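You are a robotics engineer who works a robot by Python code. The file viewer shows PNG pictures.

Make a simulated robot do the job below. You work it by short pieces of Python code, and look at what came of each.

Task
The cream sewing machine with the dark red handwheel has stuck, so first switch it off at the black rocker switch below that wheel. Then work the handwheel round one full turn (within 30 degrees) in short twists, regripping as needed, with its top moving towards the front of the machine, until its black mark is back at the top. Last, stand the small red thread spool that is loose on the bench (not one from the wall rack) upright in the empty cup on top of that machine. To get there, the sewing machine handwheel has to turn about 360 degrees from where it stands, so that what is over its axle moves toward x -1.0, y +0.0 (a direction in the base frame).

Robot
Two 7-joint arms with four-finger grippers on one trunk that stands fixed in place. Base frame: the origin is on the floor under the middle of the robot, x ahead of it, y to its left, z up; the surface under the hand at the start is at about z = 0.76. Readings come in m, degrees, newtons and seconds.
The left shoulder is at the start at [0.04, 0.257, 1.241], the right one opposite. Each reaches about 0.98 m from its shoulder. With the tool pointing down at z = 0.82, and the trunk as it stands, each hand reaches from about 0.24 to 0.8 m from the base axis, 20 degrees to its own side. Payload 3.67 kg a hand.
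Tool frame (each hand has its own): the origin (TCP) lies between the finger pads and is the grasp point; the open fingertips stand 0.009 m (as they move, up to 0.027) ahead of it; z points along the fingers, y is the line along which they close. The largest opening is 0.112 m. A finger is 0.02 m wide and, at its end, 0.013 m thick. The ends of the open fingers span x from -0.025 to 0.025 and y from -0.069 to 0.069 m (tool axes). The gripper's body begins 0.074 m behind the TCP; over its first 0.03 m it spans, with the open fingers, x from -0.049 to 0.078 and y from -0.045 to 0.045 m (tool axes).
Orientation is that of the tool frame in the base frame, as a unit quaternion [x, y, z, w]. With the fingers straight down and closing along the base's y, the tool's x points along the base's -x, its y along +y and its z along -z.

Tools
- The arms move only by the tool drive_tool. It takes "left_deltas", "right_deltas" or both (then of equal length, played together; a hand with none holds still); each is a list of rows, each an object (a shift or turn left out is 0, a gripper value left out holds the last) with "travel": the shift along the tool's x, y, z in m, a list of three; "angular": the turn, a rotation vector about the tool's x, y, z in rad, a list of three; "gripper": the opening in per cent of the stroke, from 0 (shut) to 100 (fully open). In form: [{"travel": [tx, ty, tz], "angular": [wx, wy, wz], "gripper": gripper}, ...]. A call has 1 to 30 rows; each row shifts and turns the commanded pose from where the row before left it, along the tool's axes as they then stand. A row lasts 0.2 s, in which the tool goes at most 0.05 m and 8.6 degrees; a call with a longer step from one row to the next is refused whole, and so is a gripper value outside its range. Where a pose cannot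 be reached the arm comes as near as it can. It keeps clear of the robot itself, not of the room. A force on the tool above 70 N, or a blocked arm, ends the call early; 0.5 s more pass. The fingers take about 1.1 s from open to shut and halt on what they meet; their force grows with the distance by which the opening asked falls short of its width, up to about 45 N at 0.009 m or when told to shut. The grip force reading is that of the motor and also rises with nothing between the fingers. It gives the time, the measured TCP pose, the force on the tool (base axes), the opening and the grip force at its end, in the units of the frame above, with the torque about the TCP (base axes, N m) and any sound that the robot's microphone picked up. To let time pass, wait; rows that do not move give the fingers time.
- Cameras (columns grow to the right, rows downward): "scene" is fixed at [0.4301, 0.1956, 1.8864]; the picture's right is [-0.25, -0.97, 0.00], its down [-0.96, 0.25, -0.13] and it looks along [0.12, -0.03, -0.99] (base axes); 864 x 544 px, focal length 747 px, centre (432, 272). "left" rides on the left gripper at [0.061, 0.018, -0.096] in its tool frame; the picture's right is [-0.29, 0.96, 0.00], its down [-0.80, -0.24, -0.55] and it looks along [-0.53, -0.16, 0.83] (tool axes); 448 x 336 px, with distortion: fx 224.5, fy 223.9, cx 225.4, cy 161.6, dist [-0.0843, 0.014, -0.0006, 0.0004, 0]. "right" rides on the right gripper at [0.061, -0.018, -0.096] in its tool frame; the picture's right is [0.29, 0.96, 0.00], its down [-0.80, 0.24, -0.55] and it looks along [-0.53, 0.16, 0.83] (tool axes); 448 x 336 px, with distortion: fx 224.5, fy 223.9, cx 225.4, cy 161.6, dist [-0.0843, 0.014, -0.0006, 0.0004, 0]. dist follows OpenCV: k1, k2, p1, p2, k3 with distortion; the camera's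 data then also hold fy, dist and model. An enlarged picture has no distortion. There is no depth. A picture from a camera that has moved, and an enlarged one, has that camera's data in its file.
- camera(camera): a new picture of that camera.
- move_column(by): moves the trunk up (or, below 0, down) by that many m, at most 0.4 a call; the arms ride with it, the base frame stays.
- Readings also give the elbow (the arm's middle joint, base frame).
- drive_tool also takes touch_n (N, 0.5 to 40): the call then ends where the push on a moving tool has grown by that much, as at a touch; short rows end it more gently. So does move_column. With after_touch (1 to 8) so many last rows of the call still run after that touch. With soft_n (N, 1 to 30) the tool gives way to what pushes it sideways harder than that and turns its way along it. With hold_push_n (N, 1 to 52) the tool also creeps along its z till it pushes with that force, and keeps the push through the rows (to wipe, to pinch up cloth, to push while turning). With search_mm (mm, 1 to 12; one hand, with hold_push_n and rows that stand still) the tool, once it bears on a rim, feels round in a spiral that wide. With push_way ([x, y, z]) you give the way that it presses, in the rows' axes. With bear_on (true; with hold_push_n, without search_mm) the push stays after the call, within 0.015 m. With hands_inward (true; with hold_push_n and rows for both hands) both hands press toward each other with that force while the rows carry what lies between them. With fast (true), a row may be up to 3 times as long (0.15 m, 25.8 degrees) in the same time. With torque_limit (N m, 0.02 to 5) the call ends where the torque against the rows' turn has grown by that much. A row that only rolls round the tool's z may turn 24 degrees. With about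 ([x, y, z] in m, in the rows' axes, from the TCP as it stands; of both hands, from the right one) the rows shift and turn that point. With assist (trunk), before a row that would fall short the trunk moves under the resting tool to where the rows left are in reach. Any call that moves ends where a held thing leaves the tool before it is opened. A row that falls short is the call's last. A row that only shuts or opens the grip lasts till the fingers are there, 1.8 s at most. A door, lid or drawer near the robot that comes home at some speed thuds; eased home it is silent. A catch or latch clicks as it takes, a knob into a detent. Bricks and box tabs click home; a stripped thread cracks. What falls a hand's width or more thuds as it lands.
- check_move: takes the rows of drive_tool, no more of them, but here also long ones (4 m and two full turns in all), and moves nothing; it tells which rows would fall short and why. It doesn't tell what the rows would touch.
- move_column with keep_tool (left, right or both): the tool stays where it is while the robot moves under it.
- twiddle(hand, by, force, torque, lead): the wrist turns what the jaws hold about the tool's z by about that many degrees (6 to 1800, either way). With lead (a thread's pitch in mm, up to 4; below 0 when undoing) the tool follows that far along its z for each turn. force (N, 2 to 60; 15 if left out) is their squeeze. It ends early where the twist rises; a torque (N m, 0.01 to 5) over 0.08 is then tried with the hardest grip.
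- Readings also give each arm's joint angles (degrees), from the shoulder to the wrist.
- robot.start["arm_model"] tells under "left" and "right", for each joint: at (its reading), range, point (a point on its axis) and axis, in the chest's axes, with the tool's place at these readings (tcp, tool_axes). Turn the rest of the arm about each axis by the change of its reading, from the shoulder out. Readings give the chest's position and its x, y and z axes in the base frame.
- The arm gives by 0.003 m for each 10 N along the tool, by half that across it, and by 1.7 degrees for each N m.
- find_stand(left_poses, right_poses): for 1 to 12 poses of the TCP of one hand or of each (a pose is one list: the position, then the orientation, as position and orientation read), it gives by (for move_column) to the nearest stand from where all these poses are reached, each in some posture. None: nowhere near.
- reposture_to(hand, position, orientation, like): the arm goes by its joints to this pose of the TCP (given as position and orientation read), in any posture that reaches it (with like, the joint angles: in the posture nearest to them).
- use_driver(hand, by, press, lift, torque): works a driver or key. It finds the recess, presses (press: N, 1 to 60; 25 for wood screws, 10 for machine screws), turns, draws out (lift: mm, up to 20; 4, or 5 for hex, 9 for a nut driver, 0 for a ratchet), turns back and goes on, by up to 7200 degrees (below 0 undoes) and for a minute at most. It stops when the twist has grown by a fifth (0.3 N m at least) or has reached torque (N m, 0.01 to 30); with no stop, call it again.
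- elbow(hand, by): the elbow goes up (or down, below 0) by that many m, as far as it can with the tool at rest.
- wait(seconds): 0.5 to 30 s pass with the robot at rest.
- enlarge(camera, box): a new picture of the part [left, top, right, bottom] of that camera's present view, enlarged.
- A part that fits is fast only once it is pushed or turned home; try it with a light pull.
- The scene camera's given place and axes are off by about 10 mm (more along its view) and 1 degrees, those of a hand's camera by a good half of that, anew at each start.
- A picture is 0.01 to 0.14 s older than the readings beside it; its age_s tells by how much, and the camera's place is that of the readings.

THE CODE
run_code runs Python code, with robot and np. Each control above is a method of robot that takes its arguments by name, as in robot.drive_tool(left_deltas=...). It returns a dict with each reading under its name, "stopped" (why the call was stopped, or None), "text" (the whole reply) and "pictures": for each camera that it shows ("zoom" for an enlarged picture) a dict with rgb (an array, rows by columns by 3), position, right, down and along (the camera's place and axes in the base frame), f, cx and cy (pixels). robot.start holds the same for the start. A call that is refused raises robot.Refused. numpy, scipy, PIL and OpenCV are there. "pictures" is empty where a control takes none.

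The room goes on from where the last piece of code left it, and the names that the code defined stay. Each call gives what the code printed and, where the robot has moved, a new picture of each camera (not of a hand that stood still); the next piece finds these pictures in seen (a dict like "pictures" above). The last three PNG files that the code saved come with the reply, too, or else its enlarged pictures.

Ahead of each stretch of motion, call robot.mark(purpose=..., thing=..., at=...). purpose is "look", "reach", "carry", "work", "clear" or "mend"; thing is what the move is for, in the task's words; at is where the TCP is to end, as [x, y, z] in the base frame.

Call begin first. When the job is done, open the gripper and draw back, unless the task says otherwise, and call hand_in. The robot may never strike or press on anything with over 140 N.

Request:
begin()

```text
The code runs in /workdir/runs/start0.
t: 0.0
left_position: [0.4749, 0.3292, 1.351]
left_orientation: [-0.001, 1.0, 0.0, -0.001]
left_force: [0.6, -0.5, -0.1]
left_moment: [0.02, 0.02, -0.04]
left_grip_width: 0.1122
left_grasp_force: 0.0
left_joint angles: [-13.0, 132.3, 37.8, 96.7, 133.9, -100.5, 30.4]
left_elbow: [0.1217, 0.5033, 1.4794]
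right_position: [0.4192, -0.0975, 1.2748]
right_orientation: [0.001, 1.0, 0.0, -0.001]
right_force: [0.7, 0.0, 0.0]
right_moment: [0.0, 0.03, 0.0]
right_grip_width: 0.1122
right_grasp_force: 0.1
right_joint angles: [102.2, 37.1, -65.6, 111.0, -67.8, 115.1, -99.0]
right_elbow: [0.3289, -0.444, 1.3167]
trunk travel left (down, up): [-0.362, 0.152]
chest position: [0.0056, 0.0008, 1.2406]
chest axes: [[1.0, 0.0004, -0.004], [-0.0004, 1.0, -0.0007], [0.004, 0.0008, 1.0]]
at 0 s; pictures: scene, right, left
```

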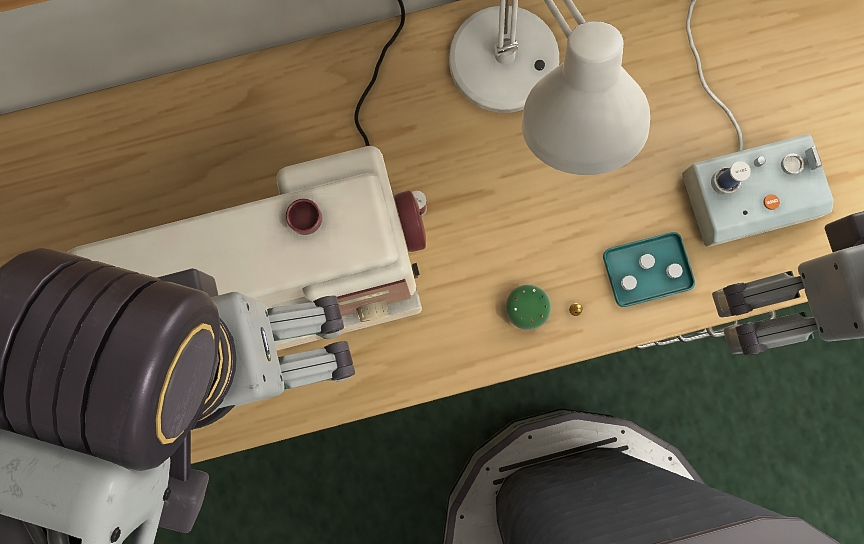

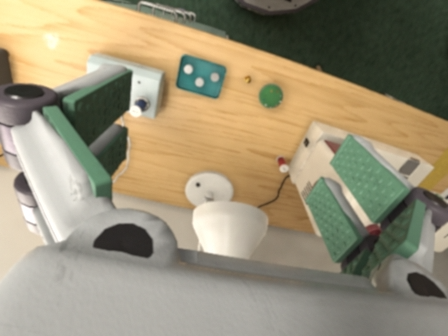

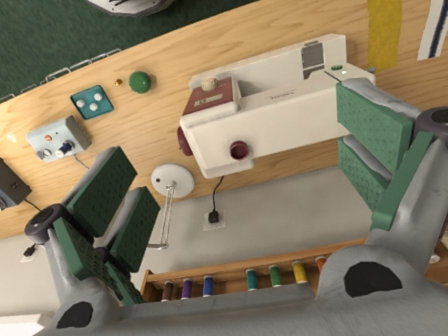

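```python
import json
print({k:v for k,v in robot.start.items() if k not in ('pictures','text')})
for k,p in robot.start['pictures'].items():
    print(k,{a:b for a,b in p.items() if a!='rgb'})
from PIL import Image
r=robot.enlarge(camera='scene',box=[330,160,480,340]); z1=r['pictures']['zoom']; print({a:b for a,b in z1.items() if a!='rgb'}, z1['rgb'].shape)
r=robot.enlarge(camera='right',box=[255,115,355,215]); z2=r['pictures']['zoom']; print({a:b for a,b in z2.items() if a!='rgb'}, z2['rgb'].shape)
r=robot.enlarge(camera='left',box=[160,70,280,190]); z3=r['pictures']['zoom']; print({a:b for a,b in z3.items() if a!='rgb'}, z3['rgb'].shape)
```

```text
{'stopped': None, 't': 0.0, 'left_position': [0.4749, 0.3292, 1.351], 'left_orientation': [-0.001, 1.0, 0.0, -0.001], 'left_force': [0.6, -0.5, -0.1], 'left_moment': [0.02, 0.02, -0.04], 'left_grip_width': 0.1122, 'left_grasp_force': 0.0, 'left_joint angles': [-13.0, 132.3, 37.8, 96.7, 133.9, -100.5, 30.4], 'left_elbow': [0.1217, 0.5033, 1.4794], 'right_position': [0.4192, -0.0975, 1.2748], 'right_orientation': [0.001, 1.0, 0.0, -0.001], 'right_force': [0.7, 0.0, 0.0], 'right_moment': [0.0, 0.03, 0.0], 'right_grip_width': 0.1122, 'right_grasp_force': 0.1, 'right_joint angles': [102.2, 37.1, -65.6, 111.0, -67.8, 115.1, -99.0], 'right_elbow': [0.3289, -0.444, 1.3167], 'trunk travel left (down, up)': [-0.362, 0.152], 'chest position': [0.0056, 0.0008, 1.2406], 'chest axes': [[1.0, 0.0004, -0.004], [-0.0004, 1.0, -0.0007], [0.004, 0.0008, 1.0]], 'arm_model': {'left': {'at': [-12.99, 132.29, 37.79, 96.69, 133.85, -100.54, 30.36], 'range': [[-66.0, 170.0], [-23.0, 147.0], [-147.0, 147.0], [2.0, 144.0], [-164.0, 164.0], [-115.0, 115.0], [-172.0, 172.0]], 'point': [[0.0351, 0.1801, 0.0012], [0.0351, 0.2556, 0.0013], [0.0508, 0.3336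, 0.0705], [0.1155, 0.5021, 0.2407], [0.2319, 0.4609, 0.287], [0.4622, 0.3262, 0.3383], [0.4626, 0.3262, 0.2833]], 'axis': [[0.0, -1.0, -0.0007], [0.9753, 0.0002, -0.2209], [-0.1486, -0.7393, -0.6568], [0.4685, 0.5322, -0.7051], [-0.8476, 0.4959, -0.1889], [-0.5042, -0.8636, -0.0044], [-0.0075, -0.0006, 1.0]], 'slides': [False, False, False, False, False, False, False], 'tcp': [0.4638, 0.3263, 0.1168], 'tool_axes': [[-1.0, -0.0014, -0.0075], [-0.0014, 1.0, 0.0006], [0.0075, 0.0006, -1.0]]}, 'right': {'at': [102.24, 37.11, -65.57, 111.02, -67.8, 115.15, -98.97], 'range': [[-66.0, 170.0], [-23.0, 147.0], [-147.0, 147.0], [2.0, 144.0], [-164.0, 164.0], [-115.0, 115.0], [-172.0, 172.0]], 'point': [[0.0351, -0.182, 0.0009], [0.0351, -0.2575, 0.0009], [0.1172, -0.3211, 0.019], [0.3232, -0.4461, 0.0782], [0.3696, -0.3416, 0.1439], [0.407, -0.0987, 0.2598], [0.4074, -0.0987, 0.2048]], 'axis': [[0.0, -1.0, -0.0007], [0.2159, 0.0007, -0.9764], [0.7787, -0.6034, 0.1718], [-0.4402, -0.3304, 0.8349], [0.1379, 0.8939, 0.4265], [-0.9878, 0.1556, -0.0067], [0.0068, 0.0007, -1.0]], 'slides': [False, False, False, False, False, False, False], 'tcp': [0.4086, -0.0986, 0.0383], 'tool_axes': [[-1.0, -0.0004, -0.0068], [-0.0004, 1.0, 0.0007], [0.0068, 0.0007, -1.0]]}}}
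scene {'position': array([0.4301, 0.1956, 1.8864]), 'right': array([-0.248 , -0.9687,  0.    ]), 'down': array([-0.9607,  0.246 , -0.1288]), 'along': array([ 0.1247, -0.0319, -0.9917]), 'f': 747.3, 'cx': 432.0, 'cy': 272.0, 'age_s': 0.05}
right {'position': array([ 0.359 , -0.1137,  1.3706]), 'right': array([-0.2882,  0.9576,  0.    ]), 'down': array([0.7976, 0.24  , 0.5533]), 'along': array([ 0.5298,  0.1595, -0.833 ]), 'f': 224.5, 'cx': 225.4, 'cy': 161.6, 'fy': 223.9, 'dist': array([-0.0843,  0.014 , -0.0006,  0.0004,  0.    ]), 'model': 'radial', 'age_s': 0.026}
left {'position': array([0.4135, 0.3461, 1.4484]), 'right': array([ 0.2869,  0.958 , -0.    ]), 'down': array([ 0.7982, -0.2391,  0.5529]), 'along': array([ 0.5296, -0.1587, -0.8333]), 'f': 224.5, 'cx': 225.4, 'cy': 161.6, 'fy': 223.9, 'dist': array([-0.0843,  0.014 , -0.0006,  0.0004,  0.    ]), 'model': 'radial', 'age_s': 0.026}
{'position': array([0.4301, 0.1956, 1.8864]), 'right': array([-0.248 , -0.9687,  0.    ]), 'down': array([-0.9607,  0.246 , -0.1288]), 'along': array([ 0.1247, -0.0319, -0.9917]), 'f': 2258.5, 'cx': 513.6, 'cy': 338.5, 'age_s': 0.05} (544, 864, 3)
{'position': array([ 0.359 , -0.1137,  1.3706]), 'right': array([-0.2882,  0.9576,  0.    ]), 'down': array([0.7976, 0.24  , 0.5533]), 'along': array([ 0.5298,  0.1595, -0.833 ]), 'f': 721.6, 'cx': -39.0, 'cy': 154.6, 'age_s': 0.026} (333, 448, 3)
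{'position': array([0.4135, 0.3461, 1.4484]), 'right': array([ 0.2869,  0.958 , -0.    ]), 'down': array([ 0.7982, -0.2391,  0.5529]), 'along': array([ 0.5296, -0.1587, -0.8333]), 'f': 609.8, 'cx': 239.1, 'cy': 254.5, 'age_s': 0.026} (333, 448, 3)
at 0 s; pictures: 002_zoom.png, 003_zoom.png, 004_zoom.png
```

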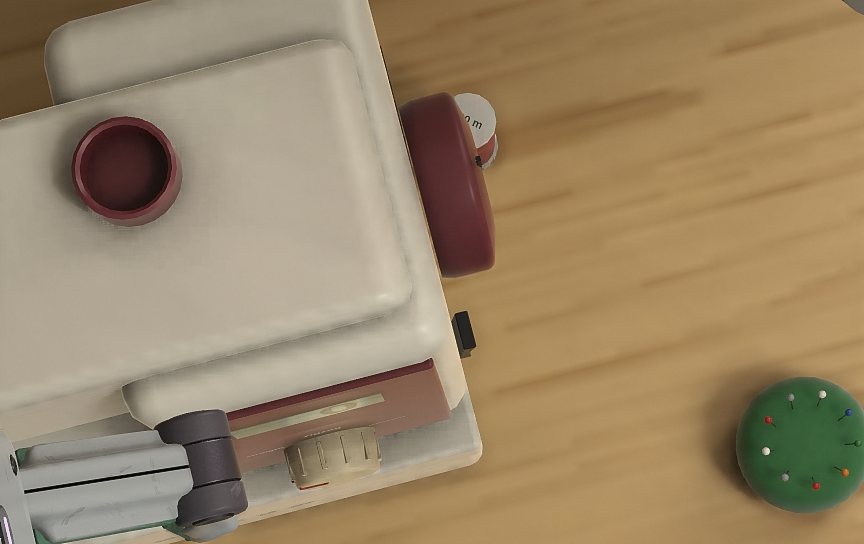

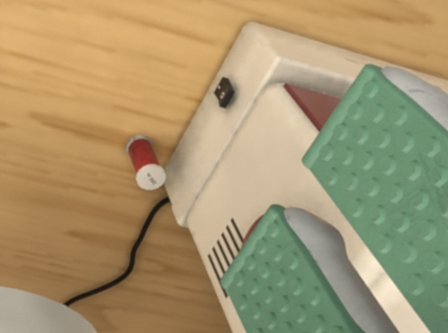

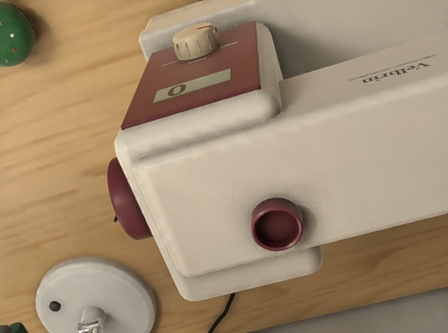

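```python
import cv2
from scipy.spatial.transform import Rotation as R
def ray(p,u,v):
    if 'dist' in p and p.get('dist') is not None:
        K=np.array([[p['f'],0,p['cx']],[0,p.get('fy',p['f']),p['cy']],[0,0,1.]])
        x,y=cv2.undistortPoints(np.array([[[u,v]]],float),K,np.array(p['dist'],float))[0,0]
    else:
        x=(u-p['cx'])/p['f']; y=(v-p['cy'])/p.get('fy',p['f'])
    d=np.array(p['along'])+x*np.array(p['right'])+y*np.array(p['down'])
    return np.array(p['position'],float), d/np.linalg.norm(d)
def atz(p,u,v,z):
    o,d=ray(p,u,v); return o+d*(z-o[2])/d[2]
def atplane(p,u,v,p0,n):
    o,d=ray(p,u,v); return o+d*np.dot(np.array(p0)-o,n)/np.dot(d,n)
def tri(*obs):
    A=np.zeros((3,3));b=np.zeros(3);L=[]
    for p,u,v in obs:
        o,d=ray(p,u,v);M=np.eye(3)-np.outer(d,d);A+=M;b+=M@o;L.append((o,M))
    X=np.linalg.solve(A,b)
    return X,[float(np.linalg.norm(M@(X-o))) for o,M in L]
def proj(p,X):
    q=np.array(X,float)-p['position']; z=q@p['along']; x=q@p['right']/z; y=q@p['down']/z
    if 'dist' in p and p.get('dist') is not None:
        k1,k2,p1,p2,k3=p['dist']; r2=x*x+y*y; s=1+k1*r2+k2*r2*r2
        x,y=x*s+2*p1*x*y+p2*(r2+2*x*x), y*s+p1*(r2+2*y*y)+2*p2*x*y
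    return np.array([p['cx']+p['f']*x,p['cy']+p.get('fy',p['f'])*y])
def zoom(cam,box,name=None,s=1):
    z=robot.enlarge(camera=cam,box=box)['pictures']['zoom']
    if name:
        im=Image.fromarray(z['rgb'])
        if s!=1: im=im.resize((int(im.width*s),int(im.height*s)),Image.LANCZOS)
        im.save(name)
    return z
np.set_printoptions(precision=4,suppress=True)
S0=robot.start['pictures']
zs=zoom('scene',[370,180,450,290],'a.png')
zr=zoom('right',[275,125,325,175],'b.png',2)
zl=zoom('left',[170,110,230,170],'c.png',2)
```

```text
at 0 s; pictures: a.png, b.png, c.png
```

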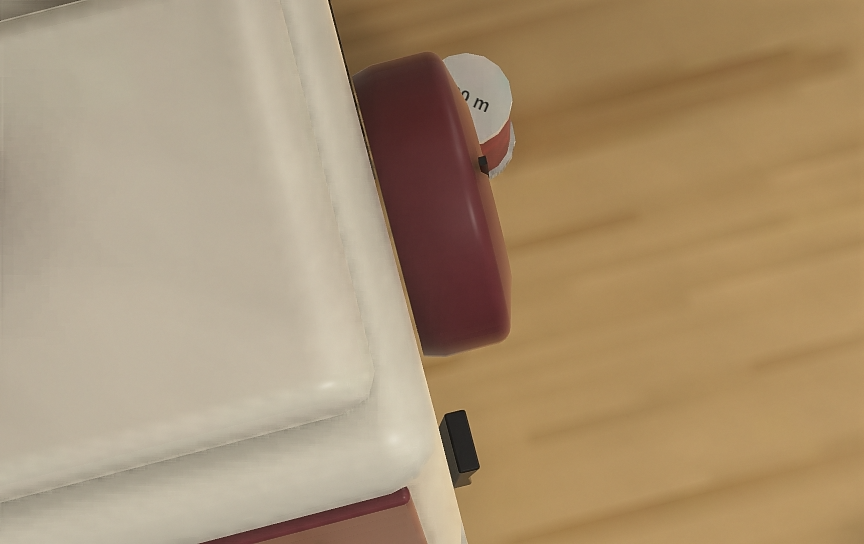

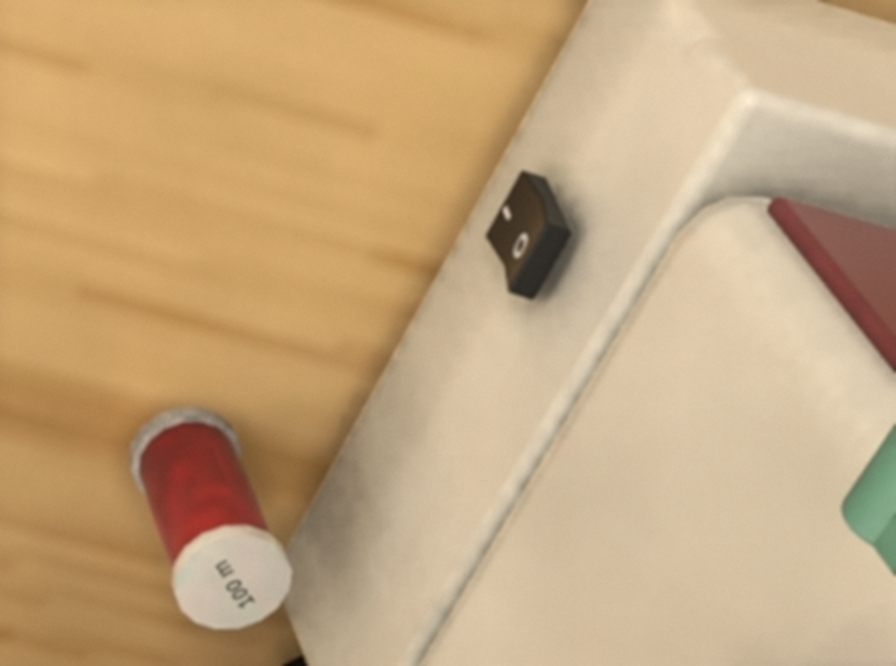

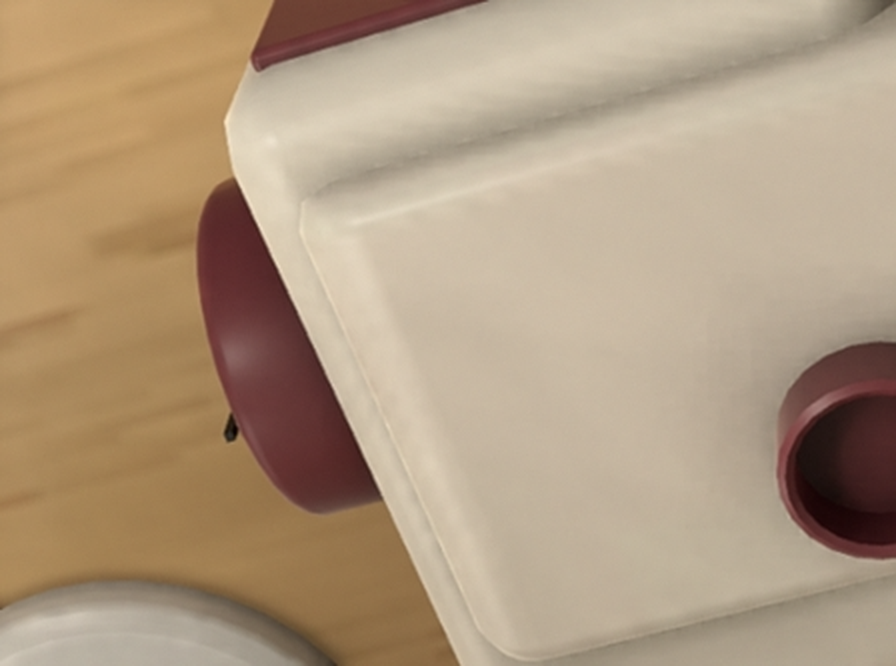

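```python
def h(u,v): return ((u+.5)/2-.5,(v+.5)/2-.5)
print('spool top',tri((zs,469,100),(zr,*h(232,577))))
for z in (0.75,0.76,0.77): print('spool base',atz(zr,*h(186,460),z), atz(zs,474,134,z))
print('mark',tri((zs,484,162),(zl,*h(231,432))))
print('cup top',tri((z1,123,167),(z3,277,228)))
print('pincushion',tri((S0['scene'],528,306),(S0['right'],271,96),(S0['left'],140,82)))
print('thimble',tri((S0['scene'],576,309),(S0['right'],248,79),(S0['left'],118.5,82)))
print('lampbase btn',tri((S0['scene'],540,65),(S0['right'],198.5,184.5),(z3,54,306)))
print('switch top outer corners',tri((zs,479,469),(zr,*h(546,222))),tri((zs,465,410),(zr,*h(509,291))))
print('switch top inner corners',tri((zs,459,473),(zr,*h(570,232))),tri((zs,444,414),(zr,*h(533,299))))
print('base front right top corner',tri((z1,479,456),(zr,*h(750,95))))
print('lamp shade', tri((S0['scene'],587,120),(S0['right'],230,225)))
for p in [(0,113),(450,0),(195,462),(650,342)]: print(atz(S0['scene'],*p,0.76))
Image.fromarray(S0['right']['rgb']).resize((1344,1008),Image.LANCZOS).save('a.png')
Image.fromarray(S0['left']['rgb']).resize((1344,1008),Image.LANCZOS).save('b.png')
z4=zoom('scene',[430,0,730,200],'c.png')
```

```text
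spool top (array([0.6665, 0.1562, 0.8451]), [0.0006724200796640013, 0.000672420079663825])
spool base [0.693 0.178 0.75 ] [0.6765 0.1542 0.75  ]
spool base [0.6876 0.1733 0.76  ] [0.6744 0.1545 0.76  ]
spool base [0.6823 0.1686 0.77  ] [0.6722 0.1549 0.77  ]
mark (array([0.6206, 0.169 , 1.0108]), [0.00978570556388414, 0.009785705563884077])
cup top (array([0.6352, 0.3001, 1.0685]), [0.008326740427267807, 0.00832674042726785])
pincushion (array([0.4922, 0.0493, 0.7845]), [0.015954722350678272, 0.006197017602860475, 0.011095530066660654])
thimble (array([ 0.4723, -0.0216,  0.7664]), [0.016952567053073506, 0.006680984433009754, 0.01116745944894558])
lampbase btn (array([ 0.8461, -0.0662,  0.7801]), [0.01670169639525032, 0.005946952254505492, 0.012006083792966027])
switch top outer corners (array([0.5639, 0.1789, 0.8476]), [0.0029541379924749468, 0.0029541379924750534]) (array([0.5806, 0.1788, 0.8484]), [0.00244553256397967, 0.0024455325639799646])
switch top inner corners (array([0.5643, 0.1846, 0.8478]), [0.0031164197997270724, 0.0031164197997275407]) (array([0.5812, 0.1848, 0.8478]), [0.0025013823878943468, 0.0025013823878944066])
base front right top corner (array([0.5154, 0.189 , 0.8735]), [0.006086579234766756, 0.0060865792347667026])
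lamp shade (array([ 0.64  , -0.0249,  1.1218]), [0.004182470822725567, 0.004182470822725495])
[0.982  0.7513 0.76  ]
[0.9885 0.023  0.76  ]
[0.3851 0.5671 0.76  ]
[ 0.3879 -0.1315  0.76  ]
at 0 s; pictures: a.png, b.png, c.png
```

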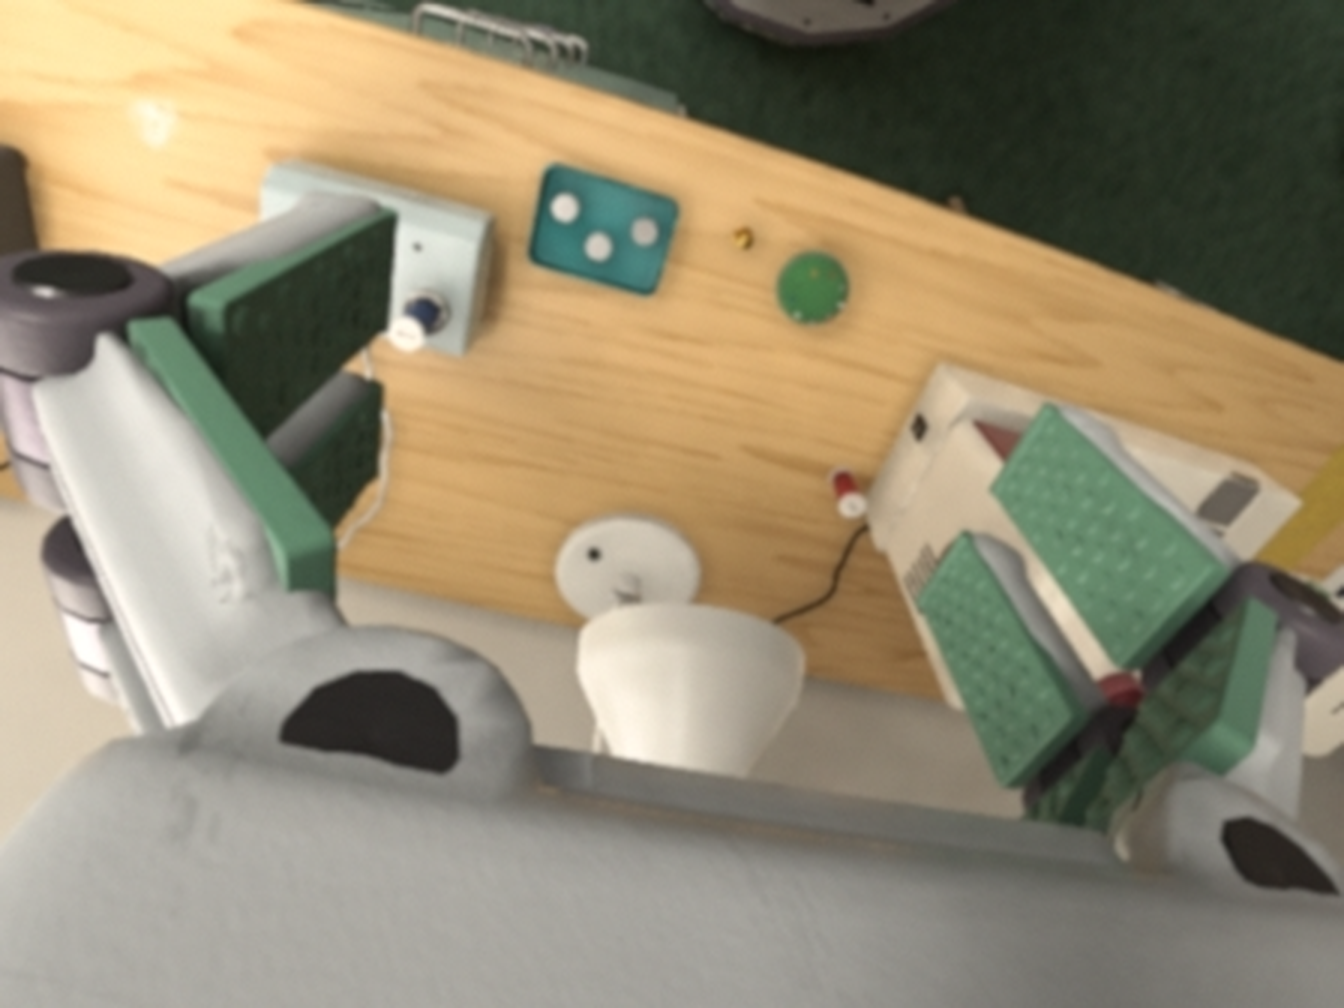

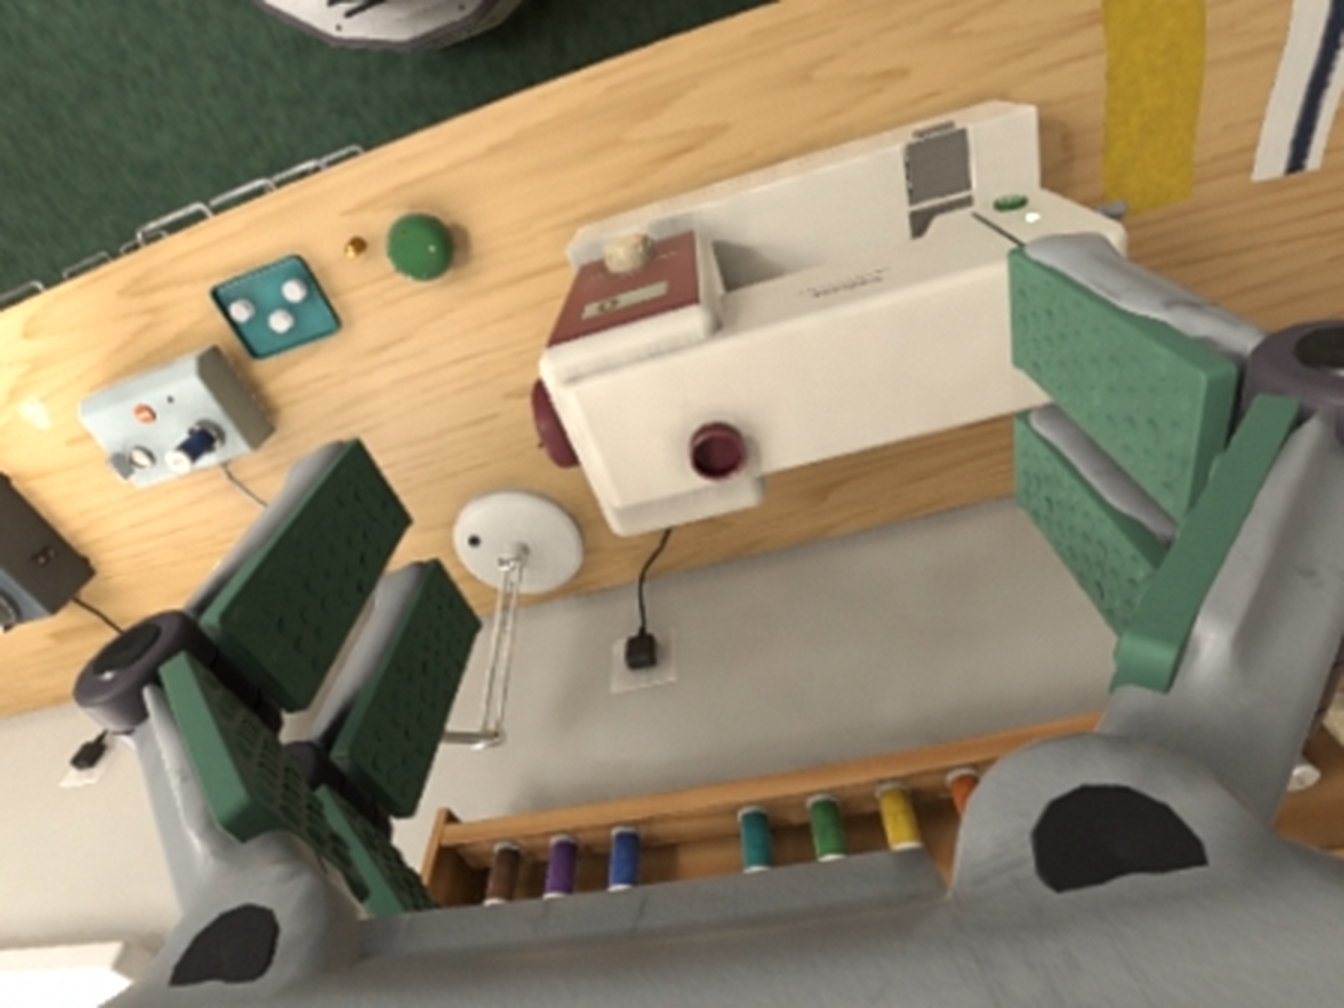

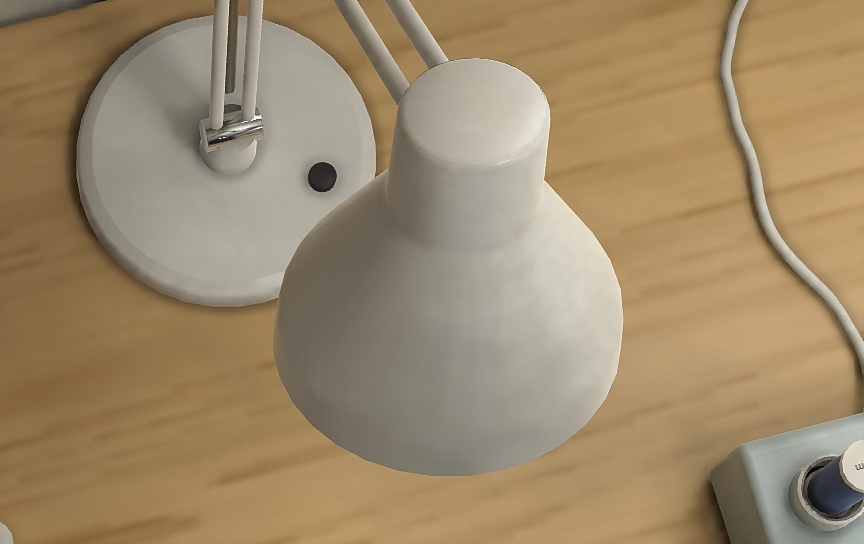

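```python
za=zoom('scene',[490,130,850,350],'a.png')
zb=zoom('right',[125,30,295,130],'b.png',2)
zc=zoom('left',[20,60,160,170],'c.png',2)
```

```text
at 0 s; pictures: a.png, b.png, c.png
```

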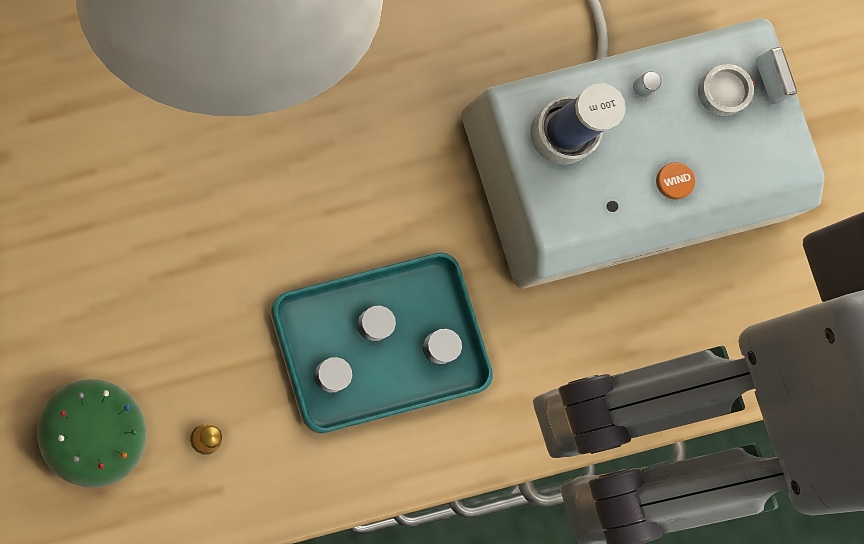

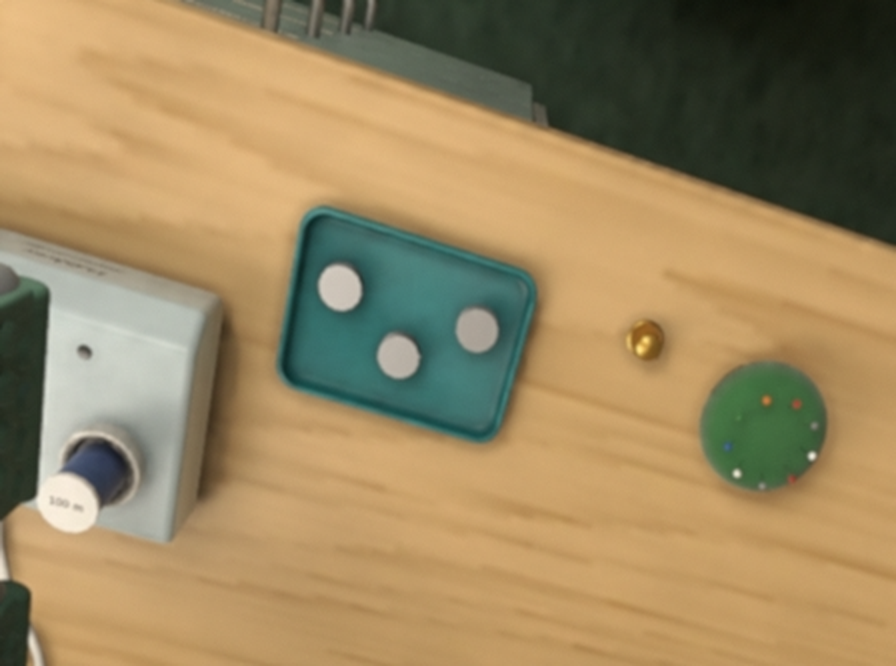

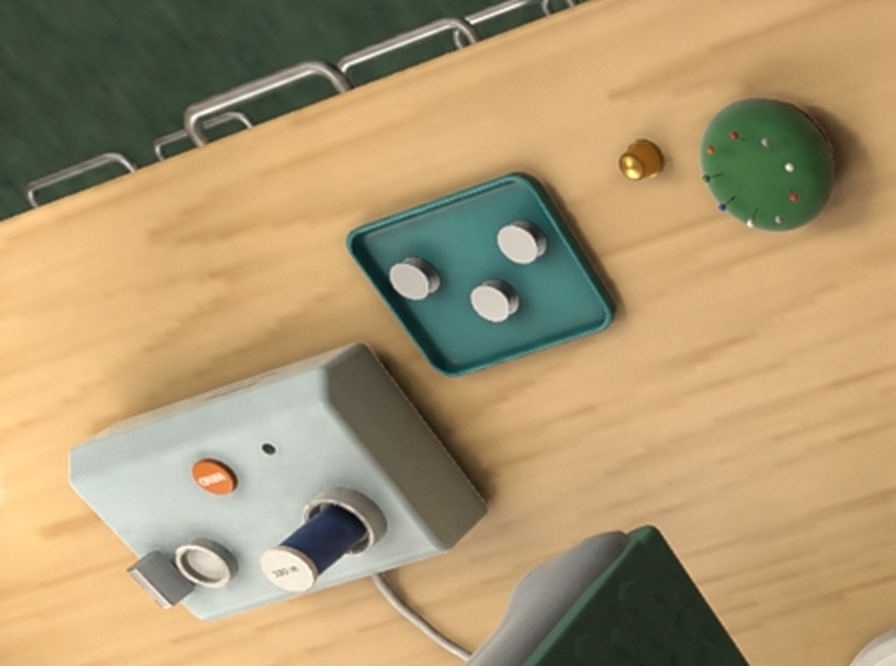

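```python
zd=zoom('right',[170,160,290,265],'a.png',2)
ze=zoom('left',[140,125,265,205],'b.png',2)
zf=zoom('scene',[270,180,340,250],'c.png')
```

```text
at 0 s; pictures: a.png, b.png, c.png
```

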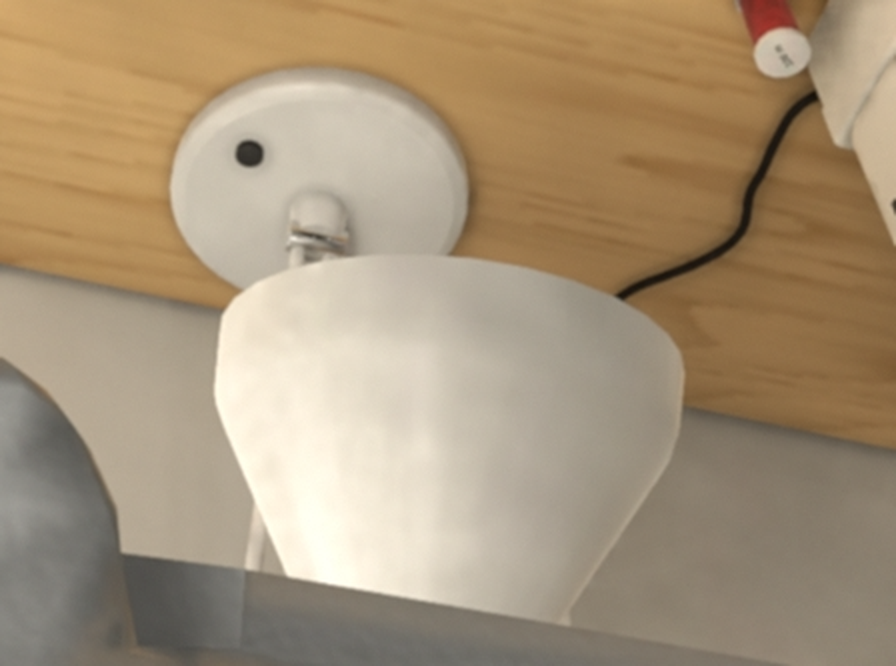

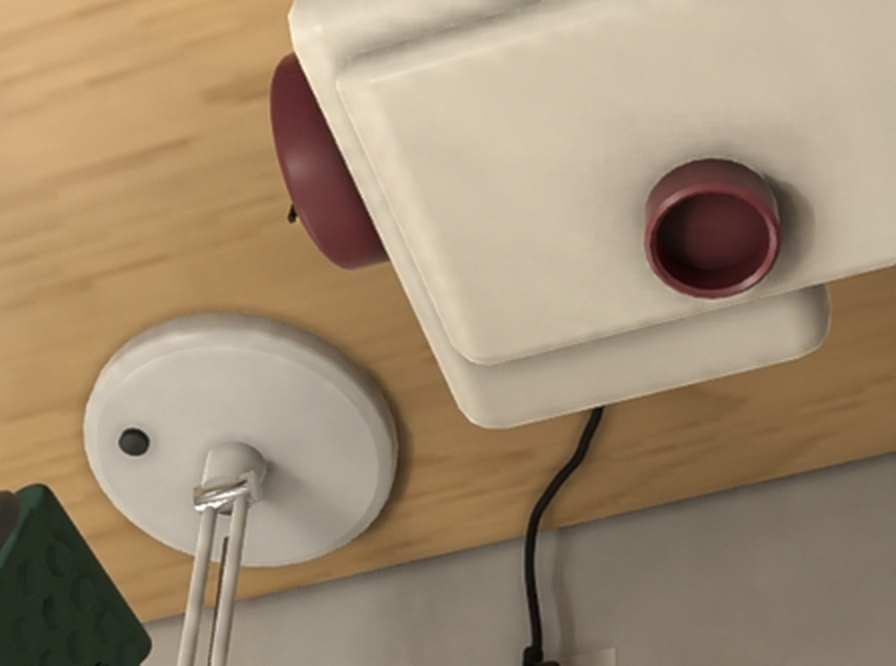

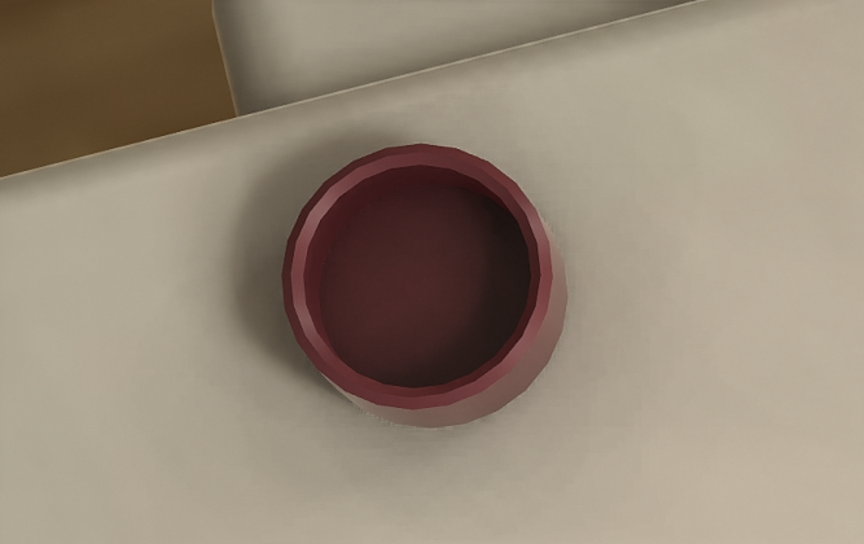

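```python
from scipy.optimize import least_squares
OBS=[]  # name, cam, pic, u, v, sigma(px)
def ob(name,cam,p,u,v,s=1.0): OBS.append((name,cam,p,u,v,s))
for n,a,b,c in [('bob1',(334.5,374),(478,330),(519,242)),('bob2',(378,322),(399,356),(492,301)),('bob3',(444,345),(340,287),(411,279)),
  ('dot',(612.5,206),(84,351),(268,449)),('blue',(601,106),(68,503),(288,570)),('pinO',(124,455),(766,401),(711,150)),('pinW',(61,438),(812,456),(789,167)),('pinR',(101,466),(797,405),(734,135))]:
    ob(n,'scene',za,*a); ob(n,'right',zb,*h(*b),0.5); ob(n,'left',zc,*h(*c),0.5)
ob('lbtn','scene',z4,322.5,176.5); ob('lbtn','right',zd,*h(249,154),.5); ob('lbtn','left',ze,*h(132,442),.5)
ob('cup','scene',zf,417,276,2); ob('cup','left',ze,*h(713,240),.5)
ob('mark','scene',zs,484,162,3); ob('mark','left',zl,*h(231,434),1.5)
ob('spool','scene',zs,468,99,3); ob('spool','right',zr,*h(232,577))
ob('sw_tf','scene',zs,479,469,2); ob('sw_tf','right',zr,*h(546,222),1.5)
ob('sw_tb','scene',zs,465,410,2); ob('sw_tb','right',zr,*h(509,291),1.5)
CAL={c:np.zeros(6) for c in ('scene','right','left')}
PRI={}
def cor(p,cam,cal=None):
    c=(cal or CAL)[cam]
    M=np.array([p['right'],p['down'],p['along']]).T
    M2=M@R.from_rotvec(c[3:]).as_matrix()
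    q={k:v for k,v in p.items()}
    q['position']=p['position']+M@c[:3]; q['right'],q['down'],q['along']=M2.T
    return q
def BA(verbose=True):
    global CAL,PTS
    names=[n for n in dict.fromkeys(o[0] for o in OBS) if sum(o[0]==n for o in OBS)>1]
    X0=[tri(*[(o[2],o[3],o[4]) for o in OBS if o[0]==n])[0] for n in names]
    cams=['scene','right','left']
    sig={'scene':np.array([.006,.006,.010,.011,.011,.011]),'right':np.array([.0035,.0035,.005,.006,.006,.006])}; sig['left']=sig['right']
    def f(x):
        cal={c:x[6*i:6*i+6] for i,c in enumerate(cams)}
        P=dict(zip(names,x[18:].reshape(-1,3)))
        r=[cal[c]/sig[c] for c in cams]
        for n,c,p,u,v,s in OBS:
            if n in P: r.append((proj(cor(p,c,cal),P[n])-[u,v])/np.hypot(s,p['f']*0.0006))
        for n,(i,val,s) in PRI.items(): r.append([(P[n][i]-val)/s])
        return np.concatenate(r)
    s=least_squares(f,np.concatenate([np.zeros(18)]+X0),x_scale=0.01)
    C=np.linalg.inv(s.jac.T@s.jac); sd=np.sqrt(np.diag(C))
    CAL={c:s.x[6*i:6*i+6] for i,c in enumerate(cams)}
    PTS=dict(zip(names,s.x[18:].reshape(-1,3)))
    if verbose:
        print('cost',2*s.cost,len(s.fun)-len(s.x),'max',abs(s.fun).max()); print(CAL)
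        for i,n in enumerate(names): print(n,PTS[n],sd[18+3*i:21+3*i])
BA()
def fitcircle(obs,x0,normal=None):
    # obs: list of (pic,u,v); circle centre, radius, (tilt)
    def f(x):
        n=np.array(normal,float) if normal is not None else np.array([x[4],x[5],1.]); n=n/np.linalg.norm(n)
        a=np.cross(n,[1,0,0]);a/=np.linalg.norm(a);b=np.cross(n,a)
        t=np.linspace(0,2*np.pi,1441)[:,None]; C=x[:3]+x[3]*(np.cos(t)*a+np.sin(t)*b)
        r=[]
        for p,u,v in obs:
            o,d=ray(p,u,v); Q=C-o; D=np.linalg.norm(Q-np.outer(Q@d,d),axis=1).min()
            X=atplane(p,u,v,x[:3],n); r.append(D*np.sign(np.linalg.norm(X-x[:3])-x[3]))
        return r
    s=least_squares(f,x0,x_scale=0.01,diff_step=1e-4); return s.x,s.fun
a=cor(z4,'scene');b=cor(zd,'right')
o=[(a,*q) for q in [(274,350),(290,393),(345,449),(400,471),(450,476),(510,467),(567,436),(606,394),(621,352)]]+[(b,*h(*q)) for q in [(222,318),(245,288),(300,266),(400,254),(500,263),(600,289),(660,322),(682,355)]]
print(fitcircle(o,[.64,-.02,1.12,.065,0.01,0.01])); print(fitcircle(o,[.64,-.02,1.12,.065],[0,0,1]))
```

```text
cost 12.455915073060584 32 max 1.3357412927392607
{'scene': array([-0.0052, -0.0035,  0.0102,  0.0043, -0.0147,  0.0021]), 'right': array([-0.0017,  0.0006,  0.0004,  0.0065,  0.0003, -0.0013]), 'left': array([-0.0007, -0.0018, -0.0047, -0.0055, -0.0005,  0.0041])}
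bob1 [ 0.4956 -0.1033  0.7627] [0.0041 0.0046 0.0096]
bob2 [ 0.5203 -0.1392  0.7614] [0.0043 0.0049 0.0098]
bob3 [ 0.4961 -0.1752  0.761 ] [0.0042 0.0052 0.0099]
dot [ 0.5499 -0.2825  0.8073] [0.0046 0.0063 0.0097]
blue [ 0.6013 -0.2665  0.8668] [0.0048 0.0059 0.0086]
pinO [0.4785 0.0421 0.8004] [0.0039 0.0037 0.0087]
pinW [0.4975 0.0756 0.8003] [0.0039 0.0036 0.0088]
pinR [0.4755 0.0573 0.8015] [0.0039 0.0036 0.0087]
lbtn [ 0.8566 -0.0642  0.7684] [0.0074 0.0047 0.0102]
cup [0.6402 0.3061 1.0709] [0.0045 0.0036 0.0064]
mark [0.6202 0.1793 1.0282] [0.0043 0.0033 0.0066]
spool [0.688  0.1738 0.8027] [0.0055 0.0038 0.0097]
sw_tf [0.5799 0.1976 0.8056] [0.0045 0.0037 0.0094]
sw_tb [0.5974 0.1974 0.8067] [0.0046 0.0037 0.0095]
(array([ 0.6594, -0.0181,  1.0838,  0.0683,  0.3433,  0.0227]), array([-0.0002, -0.0014, -0.0014, -0.0012, -0.0013, -0.0009, -0.001 ,
        0.0003,  0.0012, -0.0011,  0.0006,  0.0005,  0.0003, -0.0001,
        0.0008,  0.0023,  0.0029]))
(array([ 0.6697, -0.0182,  1.1003,  0.0735]), array([-0.0025, -0.0007,  0.0002, -0.0005, -0.001 , -0.0006, -0.0005,
        0.0002, -0.0012,  0.0004,  0.0028,  0.001 , -0.0019, -0.0029,
       -0.0001,  0.0035,  0.0035]))
at 0 s; pictures: none, as the robot has not moved
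```

```python
AM=robot.start['arm_model']
def chest(st): return np.array(st['chest position']),np.array(st['chest axes']).T
def fk(hand,q,ch=None):
    m=AM[hand]; P=np.array(m['point'],float); A=np.array(m['axis'],float); A/=np.linalg.norm(A,axis=1)[:,None]
    Rm=np.eye(3); t=np.zeros(3); pts=[];axs=[]
    for i in range(7):
        pts.append(Rm@P[i]+t); axs.append(Rm@A[i])
        Ri=R.from_rotvec(A[i]*np.radians(q[i]-m['at'][i])).as_matrix()
        t=t+Rm@(P[i]-Ri@P[i]); Rm=Rm@Ri
    tcp=Rm@np.array(m['tcp'])+t; T=Rm@np.array(m['tool_axes']).T
    c,C=ch if ch is not None else chest(robot.start)
    return C@tcp+c, C@T, np.array(pts)@C.T+c, np.array(axs)@C.T
st=robot.start
for hd in ('left','right'):
    t,T,P,A=fk(hd,st[hd+'_joint angles']); print(t,st[hd+'_position']); print(P)
t,T,P,A=fk('left',st['left_joint angles'])
off=np.array(st['left_position'])-t
W=P[5]+off
sc=cor(S0['scene'],'scene')
im=S0['scene']['rgb'].copy()
im=cv2.resize(im,None,fx=2,fy=2,interpolation=cv2.INTER_CUBIC)
def draw(im,p,X,col,s=2,r=2):
    u=proj(p,X)*s+(s-1)/2
    if np.all(abs(u)<1e4): cv2.circle(im,(int(round(u[0])),int(round(u[1]))),r,col,-1)
def circ(c,n,r,k=60):
    n=np.array(n,float);n/=np.linalg.norm(n);a=np.cross(n,[0.3,0.5,0.81]);a/=np.linalg.norm(a);b=np.cross(n,a)
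    return [np.array(c)+r*(np.cos(t)*a+np.sin(t)*b) for t in np.linspace(0,2*np.pi,k,endpoint=False)]
for s in np.arange(-0.08,0.081,0.01): draw(im,sc,W+A[5]*s,(255,0,0) if abs(s)>1e-4 else (255,255,0),r=4)
for X in circ(W+A[5]*0.04,A[5],0.04): draw(im,sc,X,(0,255,0))
for s in np.arange(0,0.23,0.02): draw(im,sc,W+np.array([0,0,-s]),(0,255,255),r=3)
for s in np.arange(0,0.2,0.02): draw(im,sc,W+A[4]*s,(255,0,255),r=3)
draw(im,sc,S0['left']['position'],(0,0,255),r=5)
draw(im,sc,S0['right']['position'],(0,0,255),r=5)
for hd in ('left','right'):
    for sx in (-.025,.025):
        for sy in (-.069,-.056,.056,.069):
            draw(im,sc,np.array(st[hd+'_position'])+[sx,sy,-.009],(255,0,0),r=2)
Image.fromarray(im).save('a.png')
```

```text
[0.4698 0.327  1.3553] [0.4749, 0.3292, 1.351]
[[0.0406 0.1809 1.2415]
 [0.0406 0.2564 1.2416]
 [0.0566 0.3345 1.3107]
 [0.1219 0.5031 1.4805]
 [0.2385 0.4619 1.5264]
 [0.469  0.3273 1.5768]
 [0.4692 0.3272 1.5218]]
[ 0.4145 -0.0974  1.2769] [0.4192, -0.0975, 1.2748]
[[ 0.0408 -0.1812  1.2415]
 [ 0.0408 -0.2567  1.2415]
 [ 0.123  -0.3202  1.2593]
 [ 0.3294 -0.4451  1.3176]
 [ 0.3761 -0.3405  1.383 ]
 [ 0.414  -0.0974  1.4984]
 [ 0.4142 -0.0974  1.4434]]
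at 0 s; pictures: a.png
```

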